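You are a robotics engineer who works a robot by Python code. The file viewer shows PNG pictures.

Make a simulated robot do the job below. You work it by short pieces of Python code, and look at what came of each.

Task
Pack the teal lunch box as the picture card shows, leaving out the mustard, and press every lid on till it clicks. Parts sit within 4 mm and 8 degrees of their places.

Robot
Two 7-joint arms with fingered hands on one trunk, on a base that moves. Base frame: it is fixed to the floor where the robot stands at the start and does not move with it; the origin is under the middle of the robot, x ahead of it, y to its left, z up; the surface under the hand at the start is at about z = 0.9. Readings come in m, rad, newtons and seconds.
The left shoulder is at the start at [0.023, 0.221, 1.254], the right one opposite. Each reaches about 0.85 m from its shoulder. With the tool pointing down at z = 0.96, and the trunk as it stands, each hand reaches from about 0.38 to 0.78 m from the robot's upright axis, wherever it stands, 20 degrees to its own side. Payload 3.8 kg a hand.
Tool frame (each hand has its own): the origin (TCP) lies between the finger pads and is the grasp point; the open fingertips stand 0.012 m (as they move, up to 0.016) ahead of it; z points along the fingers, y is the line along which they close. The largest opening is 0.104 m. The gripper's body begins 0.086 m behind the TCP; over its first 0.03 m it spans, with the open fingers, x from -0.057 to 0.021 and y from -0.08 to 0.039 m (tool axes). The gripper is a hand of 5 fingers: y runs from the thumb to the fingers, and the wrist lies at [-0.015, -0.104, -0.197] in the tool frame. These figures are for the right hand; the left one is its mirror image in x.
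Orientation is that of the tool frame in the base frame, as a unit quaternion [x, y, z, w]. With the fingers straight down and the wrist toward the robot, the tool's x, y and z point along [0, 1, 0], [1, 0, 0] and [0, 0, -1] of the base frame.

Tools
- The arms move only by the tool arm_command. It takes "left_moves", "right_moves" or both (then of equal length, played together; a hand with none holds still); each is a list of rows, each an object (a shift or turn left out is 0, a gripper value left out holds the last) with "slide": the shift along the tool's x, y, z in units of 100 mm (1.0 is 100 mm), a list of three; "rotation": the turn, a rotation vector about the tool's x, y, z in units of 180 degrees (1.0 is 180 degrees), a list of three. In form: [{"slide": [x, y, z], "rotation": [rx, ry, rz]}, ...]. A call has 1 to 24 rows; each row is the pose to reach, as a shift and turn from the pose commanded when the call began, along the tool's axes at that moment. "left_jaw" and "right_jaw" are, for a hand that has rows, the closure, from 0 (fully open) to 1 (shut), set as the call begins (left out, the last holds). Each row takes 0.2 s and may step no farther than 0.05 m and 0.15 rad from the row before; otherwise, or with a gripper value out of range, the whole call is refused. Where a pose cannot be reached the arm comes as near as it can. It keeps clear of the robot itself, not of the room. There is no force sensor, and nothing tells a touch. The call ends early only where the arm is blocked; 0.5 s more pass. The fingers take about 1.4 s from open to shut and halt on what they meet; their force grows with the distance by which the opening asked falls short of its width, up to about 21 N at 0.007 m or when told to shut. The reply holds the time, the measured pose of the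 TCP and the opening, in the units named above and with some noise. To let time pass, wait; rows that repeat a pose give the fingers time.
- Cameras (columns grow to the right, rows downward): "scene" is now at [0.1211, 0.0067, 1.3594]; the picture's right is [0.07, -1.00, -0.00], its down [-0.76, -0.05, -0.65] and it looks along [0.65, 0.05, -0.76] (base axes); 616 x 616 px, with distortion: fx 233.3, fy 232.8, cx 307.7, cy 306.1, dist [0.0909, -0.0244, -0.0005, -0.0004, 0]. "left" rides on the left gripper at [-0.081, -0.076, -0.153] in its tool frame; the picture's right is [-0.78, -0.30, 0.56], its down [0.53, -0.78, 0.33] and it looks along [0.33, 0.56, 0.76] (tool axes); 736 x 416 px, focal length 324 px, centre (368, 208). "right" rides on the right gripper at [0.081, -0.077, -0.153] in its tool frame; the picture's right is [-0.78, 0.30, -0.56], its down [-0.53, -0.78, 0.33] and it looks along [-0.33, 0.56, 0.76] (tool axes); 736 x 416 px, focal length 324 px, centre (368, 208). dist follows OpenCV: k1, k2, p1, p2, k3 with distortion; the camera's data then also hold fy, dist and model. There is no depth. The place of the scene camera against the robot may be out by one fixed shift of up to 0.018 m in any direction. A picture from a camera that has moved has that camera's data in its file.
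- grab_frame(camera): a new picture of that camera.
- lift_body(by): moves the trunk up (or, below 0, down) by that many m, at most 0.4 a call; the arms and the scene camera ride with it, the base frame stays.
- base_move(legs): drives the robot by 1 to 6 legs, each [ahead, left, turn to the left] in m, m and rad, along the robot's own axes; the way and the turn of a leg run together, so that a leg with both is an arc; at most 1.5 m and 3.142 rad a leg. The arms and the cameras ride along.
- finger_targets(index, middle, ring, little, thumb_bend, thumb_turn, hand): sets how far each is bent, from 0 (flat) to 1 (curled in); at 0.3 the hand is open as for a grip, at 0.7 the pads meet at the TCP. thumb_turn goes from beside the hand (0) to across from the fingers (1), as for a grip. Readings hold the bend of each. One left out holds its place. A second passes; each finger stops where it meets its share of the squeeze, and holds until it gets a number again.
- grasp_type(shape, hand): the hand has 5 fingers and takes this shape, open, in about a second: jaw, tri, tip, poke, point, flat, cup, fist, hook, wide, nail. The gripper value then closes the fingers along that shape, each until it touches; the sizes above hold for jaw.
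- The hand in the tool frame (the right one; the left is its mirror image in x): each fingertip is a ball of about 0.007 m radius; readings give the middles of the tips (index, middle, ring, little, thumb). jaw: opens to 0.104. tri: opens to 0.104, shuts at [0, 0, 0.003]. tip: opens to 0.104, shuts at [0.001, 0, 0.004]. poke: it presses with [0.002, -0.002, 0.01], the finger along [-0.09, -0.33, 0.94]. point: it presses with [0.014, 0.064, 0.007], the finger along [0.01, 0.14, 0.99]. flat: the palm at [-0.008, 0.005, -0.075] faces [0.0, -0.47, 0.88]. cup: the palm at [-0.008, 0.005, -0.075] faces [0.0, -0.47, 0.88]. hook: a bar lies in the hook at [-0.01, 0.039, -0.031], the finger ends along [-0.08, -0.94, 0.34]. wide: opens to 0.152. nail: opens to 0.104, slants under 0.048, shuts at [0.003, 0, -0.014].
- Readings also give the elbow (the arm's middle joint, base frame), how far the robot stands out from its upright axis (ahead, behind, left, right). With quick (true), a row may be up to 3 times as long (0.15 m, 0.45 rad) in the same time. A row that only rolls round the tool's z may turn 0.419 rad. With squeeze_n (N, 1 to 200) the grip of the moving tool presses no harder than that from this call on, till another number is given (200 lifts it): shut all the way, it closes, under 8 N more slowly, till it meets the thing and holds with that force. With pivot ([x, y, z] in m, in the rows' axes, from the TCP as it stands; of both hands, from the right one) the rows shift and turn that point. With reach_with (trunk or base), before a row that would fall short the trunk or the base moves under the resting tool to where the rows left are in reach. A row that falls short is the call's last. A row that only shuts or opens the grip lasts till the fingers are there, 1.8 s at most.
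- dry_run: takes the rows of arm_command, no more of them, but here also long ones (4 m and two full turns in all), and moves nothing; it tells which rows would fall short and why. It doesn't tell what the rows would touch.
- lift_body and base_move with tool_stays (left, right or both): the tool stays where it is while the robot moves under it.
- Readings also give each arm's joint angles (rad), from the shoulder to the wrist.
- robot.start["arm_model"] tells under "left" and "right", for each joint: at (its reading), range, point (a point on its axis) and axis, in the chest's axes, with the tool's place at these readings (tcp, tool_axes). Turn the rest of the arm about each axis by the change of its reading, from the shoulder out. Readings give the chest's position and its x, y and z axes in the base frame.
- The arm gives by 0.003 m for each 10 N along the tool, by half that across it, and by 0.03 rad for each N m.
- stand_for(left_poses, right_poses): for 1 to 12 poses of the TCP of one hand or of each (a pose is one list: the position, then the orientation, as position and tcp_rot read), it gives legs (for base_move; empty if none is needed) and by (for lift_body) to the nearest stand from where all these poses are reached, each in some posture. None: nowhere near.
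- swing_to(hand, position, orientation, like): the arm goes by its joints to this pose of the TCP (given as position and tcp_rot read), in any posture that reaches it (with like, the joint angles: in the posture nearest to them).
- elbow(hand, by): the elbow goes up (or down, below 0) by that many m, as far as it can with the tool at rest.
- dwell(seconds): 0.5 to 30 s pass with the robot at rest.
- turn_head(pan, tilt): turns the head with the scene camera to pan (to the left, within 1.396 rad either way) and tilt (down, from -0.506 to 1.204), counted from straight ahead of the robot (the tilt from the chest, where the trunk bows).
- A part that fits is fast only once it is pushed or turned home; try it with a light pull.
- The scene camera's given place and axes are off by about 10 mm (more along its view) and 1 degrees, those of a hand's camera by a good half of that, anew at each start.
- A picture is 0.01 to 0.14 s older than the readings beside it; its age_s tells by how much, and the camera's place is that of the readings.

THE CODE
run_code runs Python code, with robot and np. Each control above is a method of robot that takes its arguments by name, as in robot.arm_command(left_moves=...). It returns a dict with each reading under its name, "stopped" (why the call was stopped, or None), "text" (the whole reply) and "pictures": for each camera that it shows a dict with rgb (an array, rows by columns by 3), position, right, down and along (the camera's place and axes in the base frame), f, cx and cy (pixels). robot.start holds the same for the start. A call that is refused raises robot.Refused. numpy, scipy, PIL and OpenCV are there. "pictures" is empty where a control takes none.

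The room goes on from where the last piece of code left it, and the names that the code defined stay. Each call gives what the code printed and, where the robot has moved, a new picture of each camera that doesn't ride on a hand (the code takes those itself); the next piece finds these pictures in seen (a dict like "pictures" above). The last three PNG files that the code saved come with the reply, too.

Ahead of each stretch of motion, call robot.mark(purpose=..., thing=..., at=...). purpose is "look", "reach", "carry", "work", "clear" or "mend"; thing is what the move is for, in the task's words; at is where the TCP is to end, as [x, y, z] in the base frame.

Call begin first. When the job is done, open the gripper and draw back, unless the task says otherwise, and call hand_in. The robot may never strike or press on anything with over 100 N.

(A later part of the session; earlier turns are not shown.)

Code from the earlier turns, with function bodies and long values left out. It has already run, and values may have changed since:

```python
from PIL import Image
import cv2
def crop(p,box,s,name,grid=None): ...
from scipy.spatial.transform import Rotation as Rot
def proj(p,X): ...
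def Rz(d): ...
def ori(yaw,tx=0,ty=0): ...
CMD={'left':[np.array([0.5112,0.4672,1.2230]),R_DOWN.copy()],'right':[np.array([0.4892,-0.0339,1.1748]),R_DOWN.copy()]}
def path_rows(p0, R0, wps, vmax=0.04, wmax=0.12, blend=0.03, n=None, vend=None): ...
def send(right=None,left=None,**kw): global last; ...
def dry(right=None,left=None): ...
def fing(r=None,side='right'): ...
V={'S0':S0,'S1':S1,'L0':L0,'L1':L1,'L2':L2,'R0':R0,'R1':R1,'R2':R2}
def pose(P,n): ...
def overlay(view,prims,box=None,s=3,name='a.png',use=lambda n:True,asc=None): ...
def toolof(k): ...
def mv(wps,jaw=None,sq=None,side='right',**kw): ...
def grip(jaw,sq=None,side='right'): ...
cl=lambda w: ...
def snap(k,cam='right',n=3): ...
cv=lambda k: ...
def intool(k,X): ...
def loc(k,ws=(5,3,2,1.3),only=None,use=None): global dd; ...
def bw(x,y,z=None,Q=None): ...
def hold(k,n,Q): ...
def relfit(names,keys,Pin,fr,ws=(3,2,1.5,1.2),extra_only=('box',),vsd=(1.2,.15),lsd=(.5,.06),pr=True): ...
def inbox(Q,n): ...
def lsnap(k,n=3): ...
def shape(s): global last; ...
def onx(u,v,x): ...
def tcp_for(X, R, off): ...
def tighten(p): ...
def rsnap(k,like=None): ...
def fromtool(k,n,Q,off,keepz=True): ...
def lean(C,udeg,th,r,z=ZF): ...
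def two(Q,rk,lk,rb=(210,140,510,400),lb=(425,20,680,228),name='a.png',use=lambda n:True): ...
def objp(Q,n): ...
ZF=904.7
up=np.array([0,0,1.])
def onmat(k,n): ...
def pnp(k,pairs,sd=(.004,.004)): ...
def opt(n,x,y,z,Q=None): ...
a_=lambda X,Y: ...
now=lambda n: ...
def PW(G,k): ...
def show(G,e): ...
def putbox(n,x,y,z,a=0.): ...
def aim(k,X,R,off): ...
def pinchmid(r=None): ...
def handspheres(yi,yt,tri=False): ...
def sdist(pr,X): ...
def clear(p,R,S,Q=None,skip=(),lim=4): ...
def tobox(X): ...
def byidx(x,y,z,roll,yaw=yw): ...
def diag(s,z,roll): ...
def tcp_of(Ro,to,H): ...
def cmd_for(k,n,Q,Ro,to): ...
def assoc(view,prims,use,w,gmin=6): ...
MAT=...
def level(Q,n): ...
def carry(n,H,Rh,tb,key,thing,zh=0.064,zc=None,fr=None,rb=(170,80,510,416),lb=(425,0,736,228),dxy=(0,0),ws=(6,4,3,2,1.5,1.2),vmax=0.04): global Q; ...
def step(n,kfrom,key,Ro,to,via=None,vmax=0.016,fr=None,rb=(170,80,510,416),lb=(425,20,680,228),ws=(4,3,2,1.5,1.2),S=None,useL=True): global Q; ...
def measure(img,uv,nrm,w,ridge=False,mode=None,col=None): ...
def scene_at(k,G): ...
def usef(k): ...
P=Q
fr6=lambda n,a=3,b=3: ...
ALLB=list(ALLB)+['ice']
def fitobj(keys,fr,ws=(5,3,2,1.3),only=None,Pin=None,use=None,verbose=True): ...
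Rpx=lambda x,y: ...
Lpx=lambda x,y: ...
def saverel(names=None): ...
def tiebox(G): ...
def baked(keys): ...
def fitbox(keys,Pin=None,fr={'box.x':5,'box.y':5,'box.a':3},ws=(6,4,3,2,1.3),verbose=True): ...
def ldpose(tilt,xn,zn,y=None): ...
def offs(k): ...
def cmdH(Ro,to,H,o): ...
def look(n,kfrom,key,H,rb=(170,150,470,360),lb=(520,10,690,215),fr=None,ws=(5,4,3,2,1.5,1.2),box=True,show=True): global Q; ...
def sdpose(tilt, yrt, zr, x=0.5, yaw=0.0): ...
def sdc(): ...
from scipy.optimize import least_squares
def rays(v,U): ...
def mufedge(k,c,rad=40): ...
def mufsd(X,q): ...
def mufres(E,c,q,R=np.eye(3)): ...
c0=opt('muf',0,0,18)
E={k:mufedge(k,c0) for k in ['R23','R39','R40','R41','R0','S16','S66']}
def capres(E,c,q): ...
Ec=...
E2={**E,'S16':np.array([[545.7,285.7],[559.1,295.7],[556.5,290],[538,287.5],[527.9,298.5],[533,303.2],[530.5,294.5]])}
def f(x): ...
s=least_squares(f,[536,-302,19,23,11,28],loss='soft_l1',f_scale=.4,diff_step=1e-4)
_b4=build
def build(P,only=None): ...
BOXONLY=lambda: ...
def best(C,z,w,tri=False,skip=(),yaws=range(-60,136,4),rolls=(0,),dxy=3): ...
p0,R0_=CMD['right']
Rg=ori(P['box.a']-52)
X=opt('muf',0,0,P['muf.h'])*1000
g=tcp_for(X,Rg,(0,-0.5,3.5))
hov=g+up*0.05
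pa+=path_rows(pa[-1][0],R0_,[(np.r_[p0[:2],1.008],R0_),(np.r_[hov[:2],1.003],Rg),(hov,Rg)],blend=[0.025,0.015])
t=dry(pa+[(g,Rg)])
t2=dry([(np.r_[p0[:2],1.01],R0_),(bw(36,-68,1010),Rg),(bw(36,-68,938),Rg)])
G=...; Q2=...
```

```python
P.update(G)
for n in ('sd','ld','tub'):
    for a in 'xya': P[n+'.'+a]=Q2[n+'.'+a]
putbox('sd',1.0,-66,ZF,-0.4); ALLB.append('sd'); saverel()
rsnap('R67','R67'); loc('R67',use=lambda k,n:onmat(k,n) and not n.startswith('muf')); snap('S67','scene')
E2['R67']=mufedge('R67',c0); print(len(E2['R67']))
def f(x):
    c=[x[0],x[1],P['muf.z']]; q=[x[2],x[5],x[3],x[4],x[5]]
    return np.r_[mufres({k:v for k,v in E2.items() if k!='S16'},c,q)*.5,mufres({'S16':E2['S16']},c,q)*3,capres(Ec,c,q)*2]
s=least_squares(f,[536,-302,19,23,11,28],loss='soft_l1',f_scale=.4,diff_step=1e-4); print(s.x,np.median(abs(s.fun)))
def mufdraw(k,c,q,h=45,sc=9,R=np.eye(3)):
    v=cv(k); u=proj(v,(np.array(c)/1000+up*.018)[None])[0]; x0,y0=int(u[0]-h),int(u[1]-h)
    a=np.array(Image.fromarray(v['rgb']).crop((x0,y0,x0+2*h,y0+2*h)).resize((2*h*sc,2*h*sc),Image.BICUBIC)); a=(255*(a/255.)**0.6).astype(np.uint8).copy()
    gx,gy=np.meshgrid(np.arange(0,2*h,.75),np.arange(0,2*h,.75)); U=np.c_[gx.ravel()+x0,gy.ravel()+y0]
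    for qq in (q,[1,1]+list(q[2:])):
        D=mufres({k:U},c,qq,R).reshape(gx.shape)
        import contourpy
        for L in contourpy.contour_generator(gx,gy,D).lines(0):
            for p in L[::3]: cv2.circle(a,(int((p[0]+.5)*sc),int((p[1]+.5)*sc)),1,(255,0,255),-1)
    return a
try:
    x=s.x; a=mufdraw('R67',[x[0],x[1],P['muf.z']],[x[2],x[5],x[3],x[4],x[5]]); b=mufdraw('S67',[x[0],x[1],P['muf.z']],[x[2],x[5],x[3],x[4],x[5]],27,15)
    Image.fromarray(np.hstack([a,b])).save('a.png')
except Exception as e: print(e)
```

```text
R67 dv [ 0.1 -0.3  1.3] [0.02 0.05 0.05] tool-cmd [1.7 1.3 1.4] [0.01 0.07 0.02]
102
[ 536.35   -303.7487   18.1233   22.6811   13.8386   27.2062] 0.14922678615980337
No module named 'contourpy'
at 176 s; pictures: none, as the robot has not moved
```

```python
x=s.x; P.update({'muf.x':float(x[0]),'muf.y':float(x[1]),'muf.r':float(x[2]),'muf.ra':float(x[3]),'muf.c':float(x[4]),'muf.h':float(x[5])})
MQ=[x[2],x[5],x[3],x[4],x[5]]
def mufdraw(k,c,q,h=45,sc=9,R=np.eye(3)):
    v=cv(k); u=proj(v,(np.array(c)/1000+up*.018)[None])[0]; x0,y0=int(u[0]-h),int(u[1]-h)
    a=np.array(Image.fromarray(v['rgb']).crop((x0,y0,x0+2*h,y0+2*h)).resize((2*h*sc,2*h*sc),Image.BICUBIC)); a=(255*(a/255.)**0.6).astype(np.uint8).copy()
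    gx,gy=np.meshgrid(np.arange(0,2*h,1.),np.arange(0,2*h,1.)); U=np.c_[gx.ravel()+x0,gy.ravel()+y0]
    for qq in (q,[1,1]+list(q[2:])):
        D=cv2.resize(mufres({k:U},c,qq,R).reshape(gx.shape),(2*h*sc,2*h*sc),interpolation=cv2.INTER_LINEAR)
        for L in cv2.findContours((D<0).astype(np.uint8),cv2.RETR_EXTERNAL,cv2.CHAIN_APPROX_NONE)[0]:
            for p in L[::14,0]: cv2.circle(a,(int(p[0]),int(p[1])),1,(255,0,255),-1)
    return a
X=opt('muf',0,0,P['muf.h'])*1000
g=aim('R67',X,Rg,(0.8,-0.5,3.3)); print(g)
robot.mark(purpose='reach',thing='muffin',at=g.tolist())
mv([(g,Rg)],jaw=cl(58),vmax=0.02); fing()
rsnap('R68','R67'); loc('R68',use=lambda k,n:onmat(k,n) and not n.startswith('muf')); print(intool('R68',X))
c=[P['muf.x'],P['muf.y'],P['muf.z']]
Image.fromarray(np.hstack([mufdraw('R68',c,MQ,81,5),mufdraw('S67',c,MQ,27,15)])).save('a.png')
```

```text
[ 0.5343 -0.3059  0.9363]
right t 177.1 stopped None pos [ 0.5347 -0.3053  0.9358] err mm [ 0.4  0.6 -0.5] deg [-0.03  0.11  0.09] w 0.058 q [1.281, 1.215, -1.477, 1.449, 0.824, -1.164, 1.415]
tip [0.47, 0.93, 0.95, 0.96, 0.48, 1.0] [[0.4, 36.5, 4.5], [-9.0, -4.0, -47.4], [-25.4, -6.6, -54.6], [-36.3, -9.1, -61.8], [0.0, -37.0, 3.0]]
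R68 dv [ 0.5 -0.5 -0.3] [-0.01  0.01  0.03] tool-cmd [1.3 0.7 0.2] [0.03 0.08 0.03]
[ 1.3977 -0.7637  2.1813]
at 177 s; pictures: scene, a.png
```

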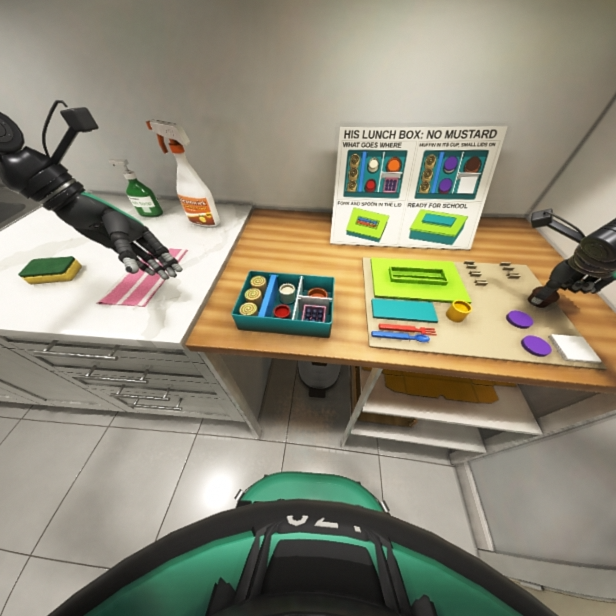

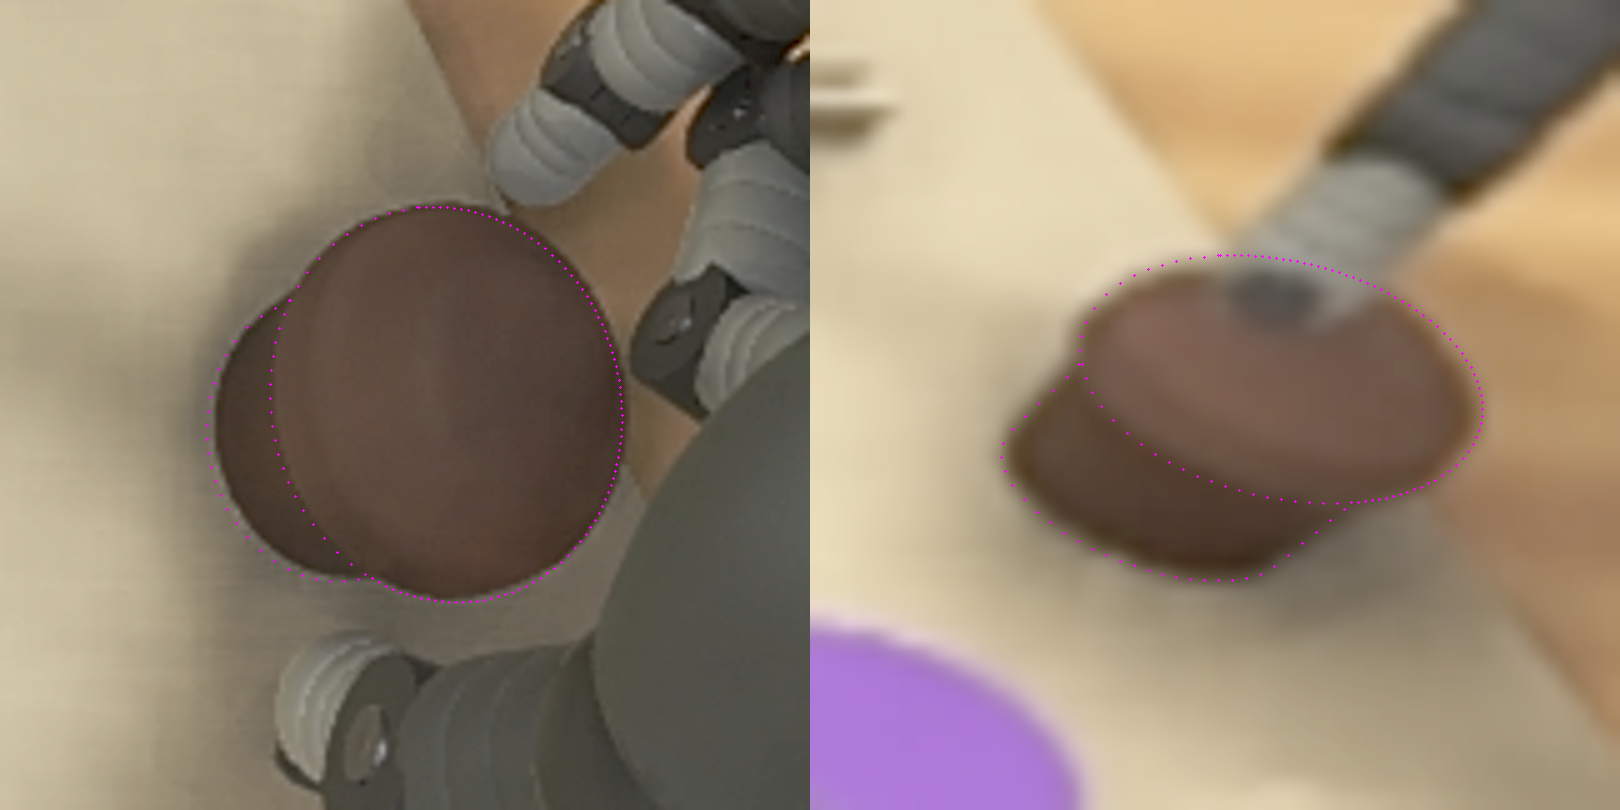

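```python
grip(1.0,5)
rsnap('R69','R68'); loc('R69',use=lambda k,n:onmat(k,n) and not n.startswith('muf'))
def muffit(keys,c,R=np.eye(3),sd=(3,3,1.5,3,3),E=None):
    E=E or {k:mufedge(k,np.array(c)/1000+up*.018) for k in keys}
    f=lambda x:np.r_[mufres(E,np.array(c)+x[:3],MQ,Rot.from_rotvec(np.radians([x[3],x[4],0])).as_matrix()@R)/.5*.4,x/np.array(sd)]
    s=least_squares(f,np.zeros(5)+.01,loss='soft_l1',f_scale=.6,diff_step=None,x_scale=1,jac='3-point'); x=s.x
    print({k:len(v) for k,v in E.items()},x.round(1),np.median(abs(s.fun)).round(2))
    return np.array(c)+x[:3],Rot.from_rotvec(np.radians([x[3],x[4],0])).as_matrix()@R
def setpose(Q,n,R,tmm):
    e=Rot.from_matrix(R).as_euler('xyz',degrees=True); Q=dict(Q); Q.update({n+'.x':float(tmm[0]),n+'.y':float(tmm[1]),n+'.z':float(tmm[2]),n+'.a':float(e[2]),n+'.rx':float(e[0]),n+'.ry':float(e[1])}); return Q
c1,R1=muffit(['R69'],c); Q=setpose(P,'muf',R1,c1); H=hold('R69','muf',Q); print(H[1]*1000,intool('R69',opt('muf',0,0,P['muf.h'],Q)*1000))
Image.fromarray(mufdraw('R69',c1,MQ,81,6,R1)).save('a.png')
```

```text
right t 178.6 stopped None pos [ 0.5347 -0.3056  0.9361] err mm [ 0.4  0.3 -0.2] deg [-0.03  0.11  0.09] w 0.0402 q [1.281, 1.215, -1.477, 1.449, 0.824, -1.164, 1.414]
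tip [0.54, 0.96, 0.98, 0.99, 0.54, 1.0] [[-0.1, 27.1, 4.1], [-8.5, -4.2, -52.5], [-25.0, -7.3, -59.6], [-36.6, -8.0, -66.4], [0.2, -29.0, 3.1]]
R69 dv [ 0.5 -0.4 -0.3] [-0.    0.01  0.03] tool-cmd [1.4 0.5 0.6] [0.02 0.06 0.04]
{'R69': 82} [-0.2 -0.4  0.4 -1.3 -0.1] 0.09
[ 1.1981 -0.7643 29.3786] [ 1.513  -1.337   2.1803]
at 179 s; pictures: scene, a.png
```

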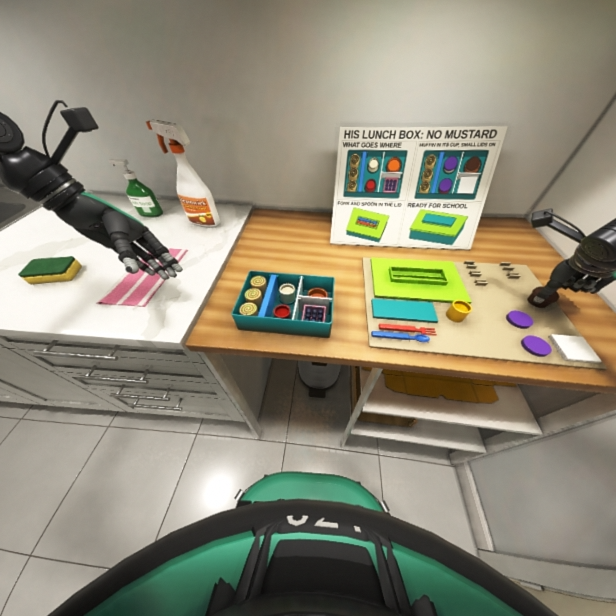

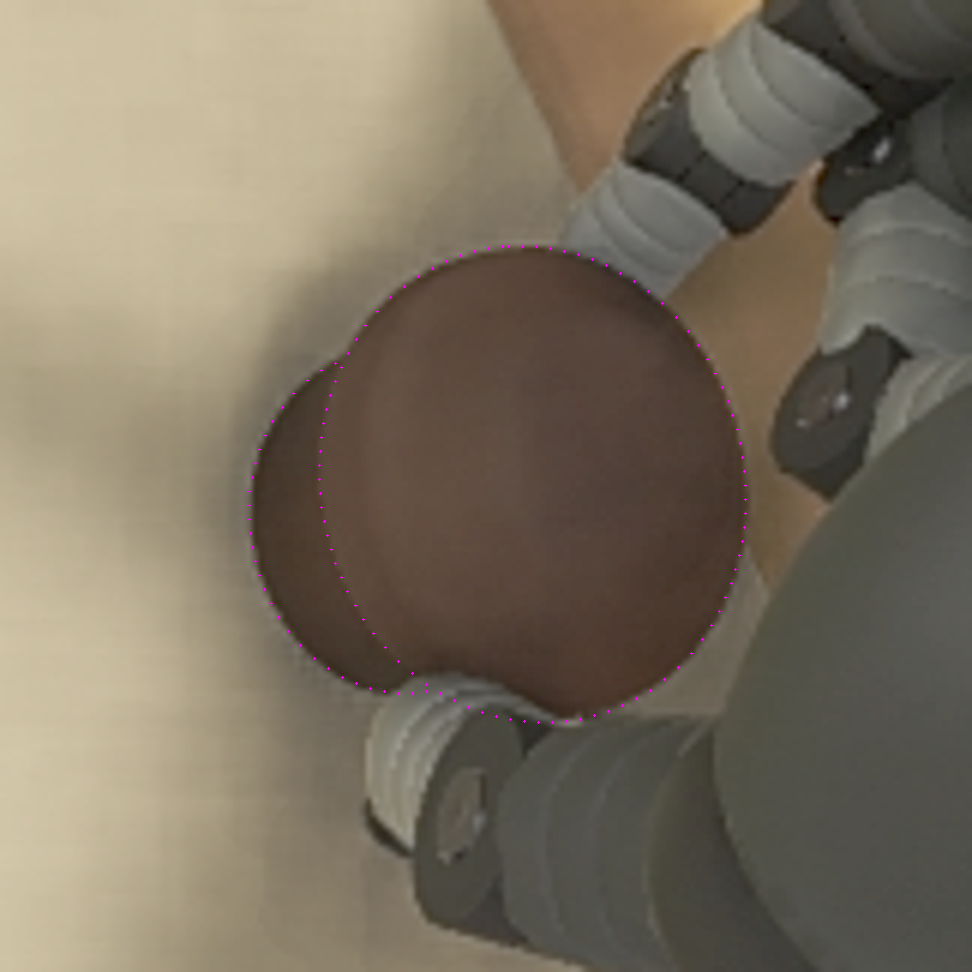

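```python
def optplace(C,z,yi,yt,skip,yaw0,lim=1.5,tri=False,dyaw=8,rolls=(0,),off=(0,0,3.5),pitches=(0,),st=0.5):
    S=handspheres(yi,yt,tri); pr=[p for p in build(P) if p['solid'] and p['name'].split('/')[0] in set(ALLB)-set(skip)]
    X0=np.array([s[1] for s in S]); r=np.array([s[2] for s in S]); out=[]
    g_=np.arange(-lim,lim+.01,st); D=np.array([(a,b) for a in g_ for b in g_ if np.hypot(a,b)<=lim+.01]); Dw=(Rz(P['box.a'])@np.c_[D,0*D[:,0]].T).T/1000
    for yw in np.arange(yaw0-dyaw,yaw0+dyaw+.1,1.):
      for ro in rolls:
       for pi in pitches:
        R=ori(P['box.a']+yw,ro,pi); p=tcp_for(bw(C[0],C[1],z)*1000,R,off); X=(p+X0@R.T/1000)[None]+Dw[:,None]
        d=np.array([sdist(q,X.reshape(-1,3)).reshape(len(D),-1)-r for q in pr]); m=d.min((0,2)); b=m.argmax(); i,j=np.unravel_index(d[:,b].argmin(),d[:,b].shape)
        out.append((round(float(m[b]),1),float(yw),ro,pi,tuple(map(float,D[b])),S[j][0],pr[i]['name']))
    return sorted(out,reverse=True)[:4]
for z in (935,937): print(z,optplace((36.1,-68.3),z,27.1,-29,(),-52,off=(1.5,-1.3,2.2)),optplace((36.1,-68.3),z,30,-32,(),-52,off=(1.5,-1.3,2.2))[:1])
Rh=ori(P['box.a']-52); tb=bw(36.1,-68.3,907.5)-np.array([.001,.001,0])
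carry('muf',H,Rh,tb,'70','muffin',zh=0.055,zc=1.003,fr={'muf.x':2,'muf.y':2,'muf.z':1,'muf.rx':3,'muf.ry':3},rb=(230,130,500,370),lb=(560,10,730,215))
```

```text
935 [(-0.2, -52.0, 0, 0, (1.0, 1.0), 'idx', 'box/wy1'), (-0.3, -51.0, 0, 0, (1.0, 0.5), 'thb', 'sd'), (-0.3, -53.0, 0, 0, (0.0, 1.5), 'thb', 'sd'), (-0.5, -54.0, 0, 0, (0.0, 1.5), 'idx', 'box/wy1')] [(-1.3, -52.0, 0, 0, (1.0, 1.0), 'idx', 'box/wy1')]
937 [(0.2, -51.0, 0, 0, (1.0, 1.0), 'thb', 'sd'), (0.0, -53.0, 0, 0, (0.0, 1.5), 'idx', 'box/wy1'), (-0.1, -52.0, 0, 0, (0.5, 1.0), 'idx', 'box/wy1'), (-0.2, -50.0, 0, 0, (1.0, 0.5), 'thb', 'sd')] [(-0.9, -51.0, 0, 0, (1.0, 1.0), 'thb', 'sd')]
17 every row is in reach
right t 182.5 stopped None pos [0.5139 0.2156 0.9916] err mm [ 0.6  0.1 -0.3] deg [-0.07  0.22  0.12] w 0.04 q [1.529, 0.089, -1.648, 1.347, 0.984, -1.861, 2.173]
tip [0.54, 1.0, 1.0, 1.0, 0.54, 1.0] [[-0.1, 27.1, 4.1], [-9.9, -2.6, -57.4], [-24.4, -6.3, -63.2], [-36.3, -6.2, -68.9], [0.2, -29.0, 3.1]]
{'R70': (557, 0.33), 'L70': (975, 0.16)}
  R70 [-0.63  0.64  1.4  -0.08  0.01 -0.08]  L70 [0.07 0.04 0.12 0.01 0.   0.02]
  muf x 36.1 y -68.3 z 961.0 tilt -2.5 0.1 yaw 3.1 {'x': 0.5, 'y': 0.7, 'z': 0.9, 'rx': 2.4, 'ry': 1.2}
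[ 1.3637  0.2064 30.6638]
at 183 s; pictures: scene, a.png
```

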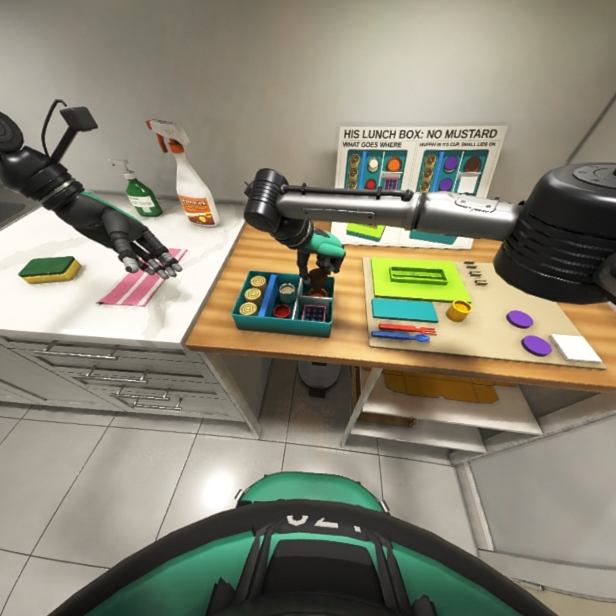

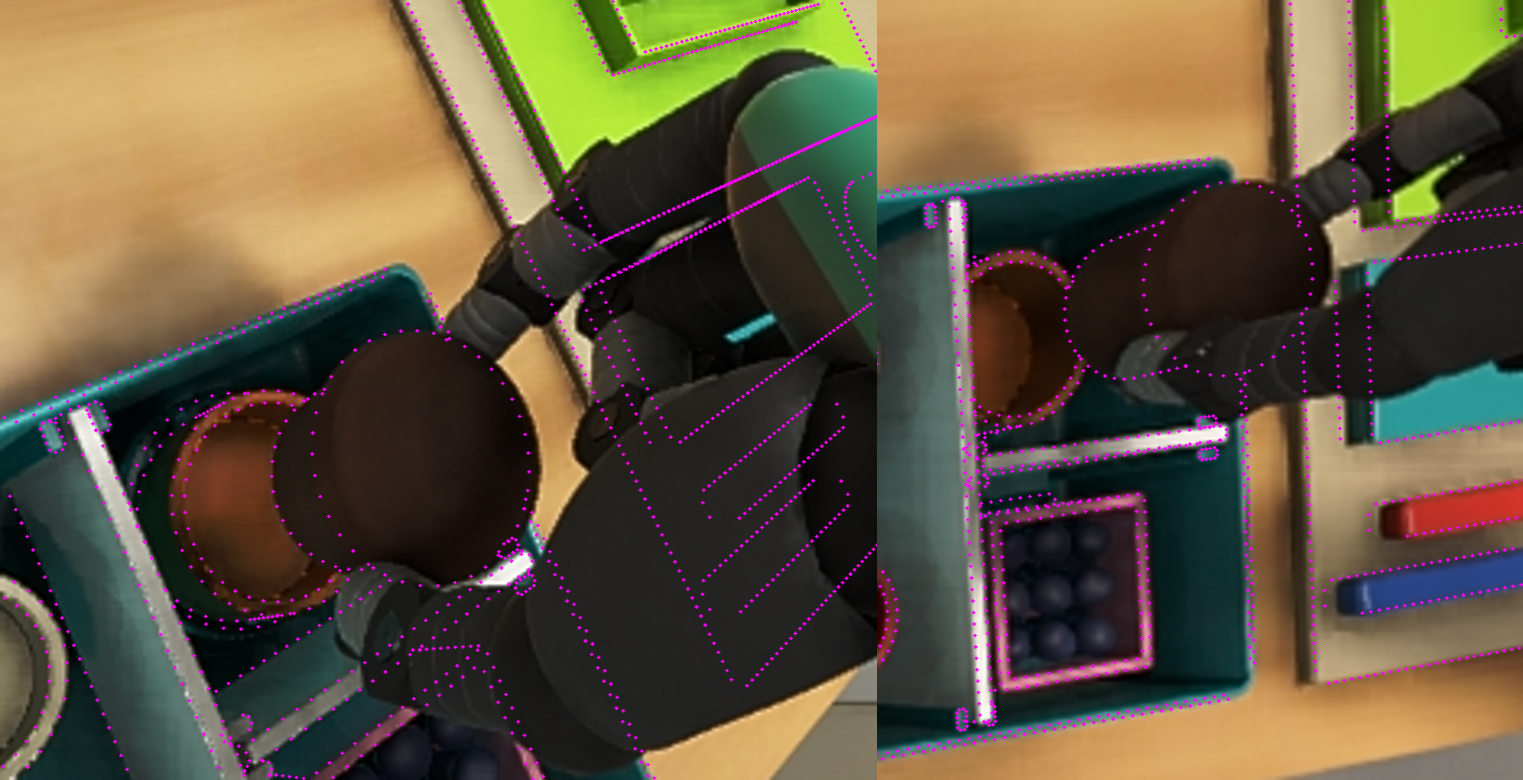

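```python
o=offs('R70'); Rh=ori(P['box.a']-51.5); pt=tcp_for(bw(37.0,-67.4,936.3)*1000,Rh,(1.5,-1.3,2.2)); tg=pt-o[0]; print(o[0]*1000,CMD['right'][0],tg)
mv([(tg+up*0.04,o[1]@Rh),(tg,o[1]@Rh)],vmax=0.012,blend=0.005); fing()
look('muf','70','71',H,rb=(230,130,500,370),lb=(530,10,700,215),fr={'muf.x':1,'muf.y':1,'muf.z':.5,'muf.rx':1,'muf.ry':1})
print(clear(*toolof('R71'),handspheres(27.1,-29),skip=('muf',),lim=2))
crop({'rgb':(255*(V['R71']['rgb']/255.)**.6).astype(np.uint8)},(260,140,480,350),5,'b.png')
```

```text
[ 0.3937  1.6905 -0.1882] [0.5133 0.2155 0.9919] [0.515  0.2151 0.9387]
right t 184.2 stopped None pos [0.5155 0.2151 0.9387] err mm [0.5 0.  0. ] deg [-0.06 -0.16  0.17] w 0.04 q [1.443, 0.077, -1.695, 1.302, 0.911, -1.78, 2.194]
tip [0.54, 1.0, 1.0, 1.0, 0.54, 1.0] [[-0.1, 27.1, 4.1], [-9.9, -2.6, -57.4], [-24.4, -6.3, -63.2], [-36.3, -6.2, -68.9], [0.2, -29.0, 3.1]]
box moved [-0.01 -0.12  0.02]
{'R71': (376, 0.29), 'L71': (862, 0.15)}
  R71 [-0.42  0.32 -0.22 -0.01  0.02 -0.02]  L71 [0.03 0.18 0.05 0.   0.   0.01]
  muf x 36.9 y -67.8 z 912.6 tilt -1.3 -0.6 yaw 3.6 {'x': 0.6, 'y': 0.9, 'z': 0.5, 'rx': 1.0, 'ry': 0.9}
hold [ 1.1981 -0.7643 29.3786] [ 0.7876 -1.208  27.7258] tool-cmd [0.6 1.8 1.6]
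{'idx-box/wx0': 1.1, 'idx-box/wy1': 0.2, 'thb-sd': 0.7, 'thb-ld/rib1': 1.3}
at 184 s; pictures: scene, a.png, b.png
```

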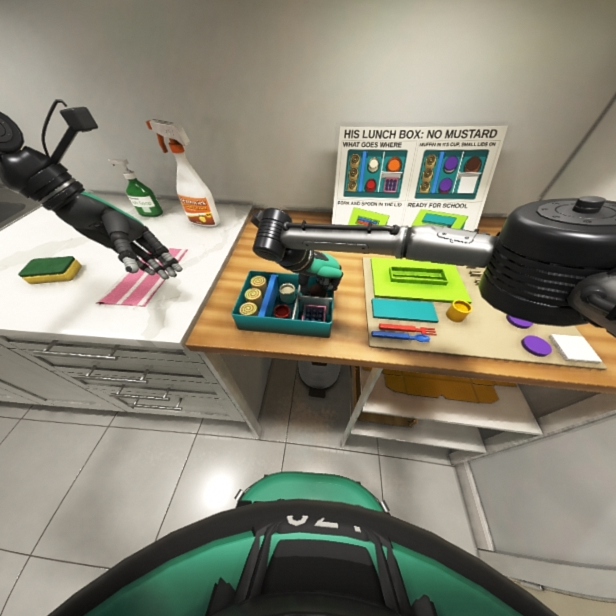

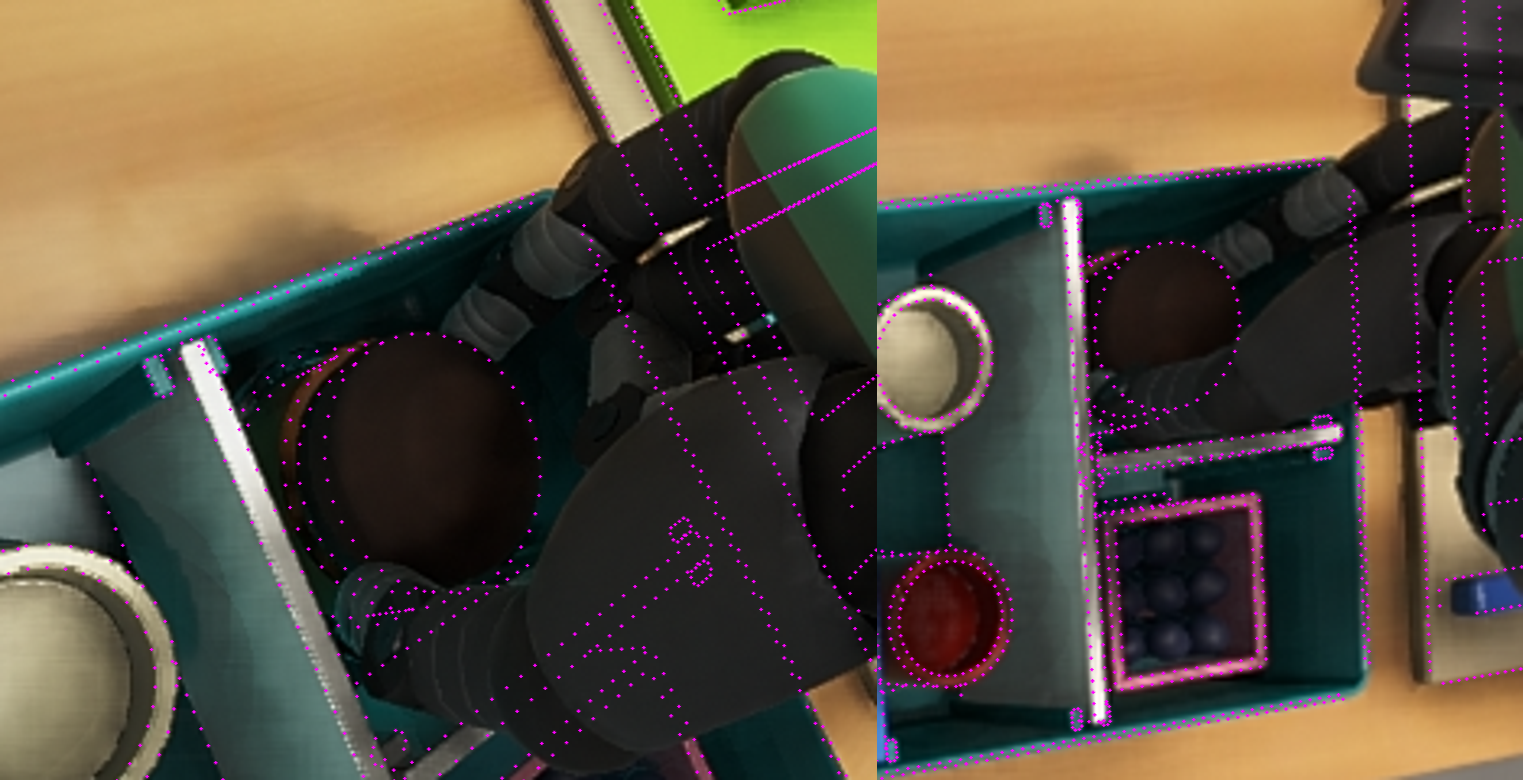

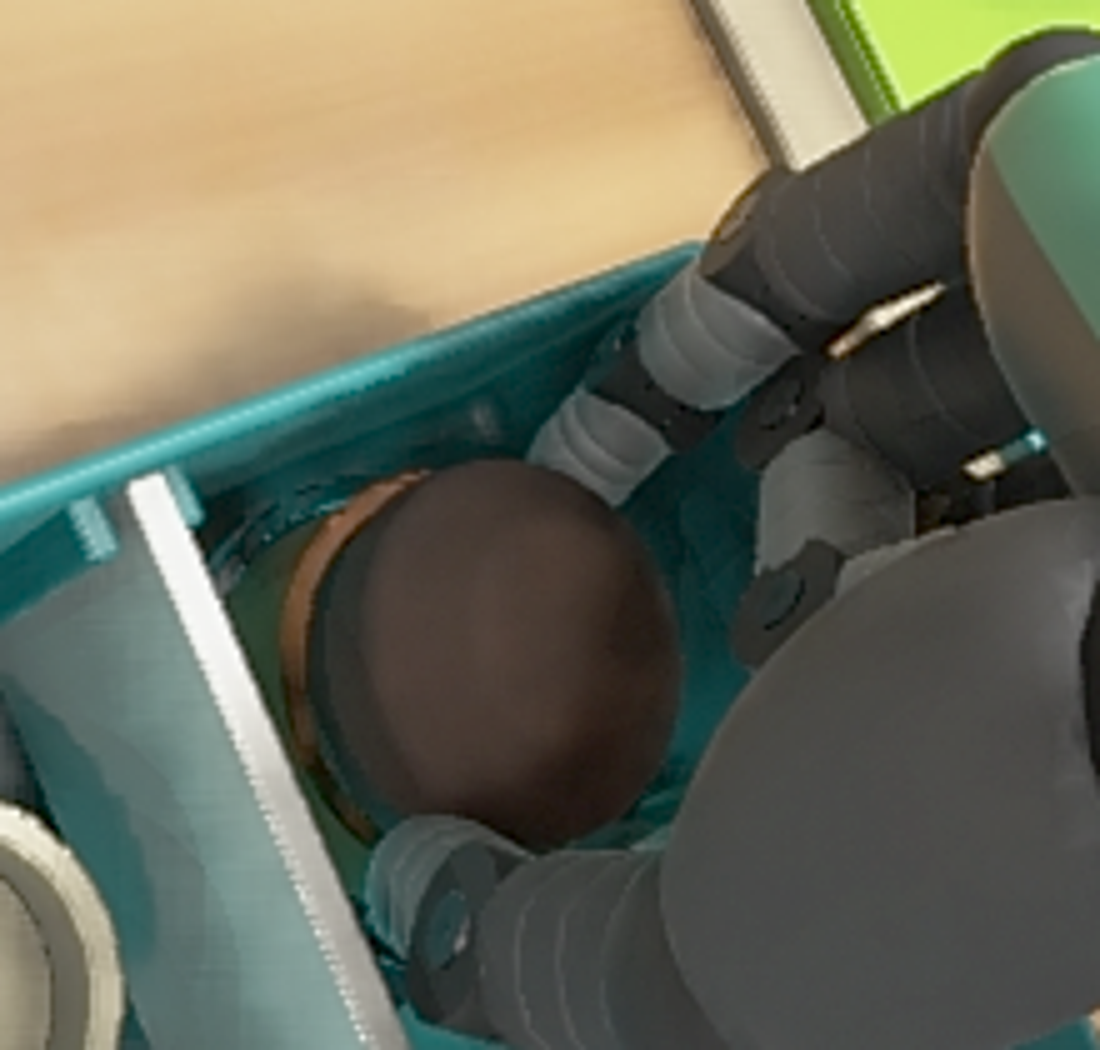

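```python
def lidopt(C,z,rr,skip,yaws,oxs,dw=0):
    pr=[p for p in build(P) if p['solid'] and p['name'].split('/')[0] in set(ALLB)-set(skip)]; out=[]
    for ox in oxs:
        w=np.sqrt(rr**2-ox**2)+dw; S=handspheres(w-.8,-w-.8); X0=np.array([s[1] for s in S]); r=np.array([s[2] for s in S]); o=[]
        for yw in yaws:
            R=ori(P['box.a']+yw); p=tcp_for(bw(C[0],C[1],z)*1000,R,(ox,-.8,3.5)); X=p+X0@R.T/1000
            d=np.array([sdist(q,X)-r for q in pr]); i,j=np.unravel_index(d.argmin(),d.shape); o.append((round(float(d.min()),1),yw,ox,S[j][0],pr[i]['name']))
        out.append(max(o))
    return out
for n in ('mayo','red'):
    C=tobox(objp(P,n))[:2]; print(n,C)
    for z in (941,945):
        print(z,'+',lidopt(C,z,27.7,(n,),range(16,60),(-8,-6,-4,-2,0,2,4,6,8)))
        print(z,'-',lidopt(C,z,27.7,(n,),range(-56,-16),(-8,-6,-4,-2,0,2,4,6,8)))
print({k:round(v,1) for k,v in P.items() if k[:3] in('pl1','pl2','wl.','tub','red','may')})
```

```text
mayo [35.2  7.2]
941 + [(-2.7, 24, -8, 'idx', 'box/wx0'), (-2.5, 27, -6, 'idx', 'box/wx0'), (-2.4, 30, -4, 'idx', 'box/wx0'), (-2.4, 34, -2, 'idx', 'box/rib1'), (-2.3, 37, 0, 'idx', 'box/rib1'), (-2.9, 38, 2, 'idx', 'box/wx0'), (-4.2, 38, 4, 'thb', 'ld'), (-5.4, 37, 6, 'idx', 'box/wx0'), (-6.5, 37, 8, 'thb', 'ld')]
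941 - [(-5.9, -43, -8, 'thb', 'ice'), (-4.9, -42, -6, 'idx', 'box/wx0'), (-3.8, -42, -4, 'idx', 'box/wx0'), (-3.3, -40, -2, 'idx', 'box/wx0'), (-3.3, -37, 0, 'idx', 'box/rib2'), (-3.4, -33, 2, 'idx', 'box/wx0'), (-3.4, -30, 4, 'idx', 'box/wx0'), (-3.4, -27, 6, 'idx', 'box/wx0'), (-3.5, -24, 8, 'idx', 'box/rib2')]
945 + [(-1.5, 27, -8, 'idx', 'box/rib1'), (-1.3, 30, -6, 'idx', 'box/rib1'), (-1.2, 33, -4, 'idx', 'box/wx0'), (-1.2, 37, -2, 'idx', 'box/rib1'), (-1.2, 40, 0, 'idx', 'box/rib1'), (-2.0, 41, 2, 'thb', 'ld'), (-3.0, 41, 4, 'idx', 'box/wx0'), (-4.2, 41, 6, 'idx', 'box/wx0'), (-5.2, 41, 8, 'idx', 'box/wx0')]
945 - [(-4.0, -45, -8, 'idx', 'box/wx0'), (-3.0, -45, -6, 'thb', 'ice'), (-1.9, -44, -4, 'idx', 'box/wx0'), (-1.6, -42, -2, 'idx', 'box/rib2'), (-1.6, -39, 0, 'idx', 'box/rib2'), (-1.6, -35, 2, 'idx', 'box/wx0'), (-1.6, -32, 4, 'idx', 'box/wx0'), (-1.7, -29, 6, 'idx', 'box/rib2'), (-1.9, -25, 8, 'idx', 'box/wx0')]
red [-35.4   6.5]
941 + [(-5.9, 43, -8, 'idx', 'ice'), (-4.7, 43, -6, 'thb', 'box/wx1'), (-3.5, 43, -4, 'thb', 'box/wx1'), (-3.3, 41, -2, 'thb', 'box/rib7'), (-3.3, 37, 0, 'thb', 'box/wx1'), (-3.2, 34, 2, 'thb', 'box/wx1'), (-3.3, 31, 4, 'thb', 'box/rib7'), (-3.4, 28, 6, 'thb', 'box/rib7'), (-3.3, 24, 8, 'thb', 'box/wx1')]
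941 - [(-2.4, -27, -8, 'thb', 'box/rib6'), (-2.3, -30, -6, 'thb', 'box/wx1'), (-2.4, -33, -4, 'thb', 'box/wx1'), (-2.3, -37, -2, 'thb', 'box/rib6'), (-2.3, -40, 0, 'thb', 'box/rib6'), (-3.4, -40, 2, 'thb', 'box/wx1'), (-4.9, -39, 4, 'thb', 'box/wx1'), (-6.0, -39, 6, 'thb', 'box/wx1'), (-7.2, -38, 8, 'thb', 'box/wx1')]
945 + [(-4.4, 45, -8, 'idx', 'ice'), (-3.5, 44, -6, 'thb', 'box/wx1'), (-2.4, 44, -4, 'thb', 'box/wx1'), (-1.3, 44, -2, 'thb', 'ld'), (-1.4, 41, 0, 'thb', 'ld'), (-1.5, 38, 2, 'thb', 'ld'), (-1.4, 34, 4, 'thb', 'box/wx1'), (-1.4, 31, 6, 'thb', 'ld'), (-1.5, 28, 8, 'thb', 'ld')]
945 - [(0.2, -32, -8, 'thb', 'box/rib6'), (0.3, -36, -6, 'thb', 'ice'), (0.3, -39, -4, 'thb', 'box/rib6'), (-0.3, -40, -2, 'thb', 'box/wx1'), (-1.6, -40, 0, 'idx', 'ld'), (-3.0, -39, 2, 'thb', 'box/wx1'), (-4.0, -39, 4, 'idx', 'ld'), (-5.1, -38, 6, 'thb', 'box/wx1'), (-5.9, -37, 8, 'thb', 'box/wx1')]
{'red.x': 447.5, 'red.y': 296.4, 'red.z': 904.7, 'red.a': -3.1, 'mayo.x': 518.1, 'mayo.y': 293.2, 'mayo.z': 904.5, 'mayo.a': -3.0, 'pl1.x': 475.8, 'pl1.y': -233.3, 'pl1.z': 907.1, 'pl1.a': 0.0, 'pl2.x': 407.6, 'pl2.y': -230.6, 'pl2.z': 907.1, 'pl2.a': 0.0, 'tub.x': 441.2, 'tub.y': 223.1, 'tub.z': 904.7, 'tub.a': -3.2, 'tub.lx': 49.7, 'tub.ly': 49.6, 'tub.h': 37.3, 'tub.t': 2.7, 'wl.x': 406.4, 'wl.y': -298.4, 'wl.z': 907.1, 'wl.a': -2.4, 'wl.lx': 56.8, 'wl.ly': 56.8, 'wl.h': 9.7, 'wl.t': 9.7}
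at 184 s; pictures: none, as the robot has not moved
```

```python
p0,R0_=CMD['right']
send([(p0-up*0.003,R0_)]); fing()
p0,R0_=CMD['right']
Rg=ori(P['box.a']+40); X=opt('pl1',0,0,7.5)*1000
g=tcp_for(X,Rg,(0,-0.8,3.5)); hov=g+up*0.04
pa=[(p0,R0_),(p0+up*0.003,R0_),(p0+up*0.012,R0_)]
pa+=path_rows(pa[-1][0],R0_,[(np.r_[p0[:2],1.0],R0_),(np.r_[hov[:2],0.99],Rg),(hov,Rg)],blend=[0.02,0.025])
t=dry(pa+[(g,Rg)]); print(len(pa),t.split('\n')[0],g)
if t.startswith('every'):
    robot.mark(purpose='reach',thing='purple lid',at=g.tolist())
    send(pa,right_jaw=cl(46)); fing()
    MAT.discard('muf'); putbox('muf',36.9,-67.8,907.4)
    rsnap('R72','R60'); loc('R72',use=onmat)
    overlay(cv('R72'),build(P),(170,110,510,400),4,'a.png')
    lsnap('L72'); G=fitbox(['L72'],ws=(3,2,1.3))
    Q2=relfit(['sd','ld','cup'],['L72'],{**G},{'sd.x':1,'sd.y':1,'sd.a':1,'ld.x':.5,'ld.y':.5,'cup.x':1,'cup.y':1},extra_only=ALLB)
    overlay(cv('L72'),build(Q2),(425,40,690,228),6,'c.png')
```

```text
right t 184.7 stopped None pos [0.5154 0.2147 0.937 ] err mm [ 0.4 -0.4  1.3] deg [-0.17 -0.2   0.17] w 0.04 q [1.438, 0.075, -1.696, 1.297, 0.908, -1.777, 2.194]
tip [0.54, 1.0, 1.0, 1.0, 0.54, 1.0] [[-0.1, 27.1, 4.1], [-9.9, -2.6, -57.4], [-24.4, -6.3, -63.2], [-36.3, -6.2, -68.9], [0.2, -29.0, 3.1]]
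21 every row is in reach [ 0.4764 -0.2328  0.9181]
right t 189.8 stopped None pos [ 0.4793 -0.233   0.9582] err mm [ 2.9 -0.2  0.1] deg [ 0.1  -0.05 -0.24] w 0.0461 q [1.48, 1.456, -1.696, 1.52, 2.04, -0.801, -0.819]
tip [0.51, 0.93, 0.95, 0.96, 0.53, 1.0] [[0.9, 29.9, 3.5], [-8.9, -3.7, -48.8], [-24.9, -7.2, -56.5], [-36.2, -7.9, -62.3], [0.2, -30.6, 3.3]]
R72 dv [ 1.  -0.2  1.1] [ 0.05  0.07 -0.1 ] tool-cmd [ 2.6  1.2 -0. ] [ 0.02 -0.06 -0.16]
{'L72': (1028, 0.16)}
box.x 482.59(0.1); box.y 287.82(0.1); box.a -3.09(0.0)
{'L72': (1036, 0.15)}
  L72 [-0.02  0.09  0.03  0.01  0.    0.01]
  sd x 0.6 y -66.0 z 904.7 tilt 0.0 0.0 yaw -0.3 {'x': 0.2, 'y': 0.6, 'a': 0.4}
  ld x 0.7 y -24.4 z 904.7 tilt 0.0 0.0 yaw 90.0 {'x': 0.4, 'y': 0.2}
  cup x 37.2 y -68.4 z 904.6 tilt 0.0 0.0 yaw 0.1 {'x': 0.3, 'y': 0.7}
at 190 s; pictures: scene, a.png, c.png
```

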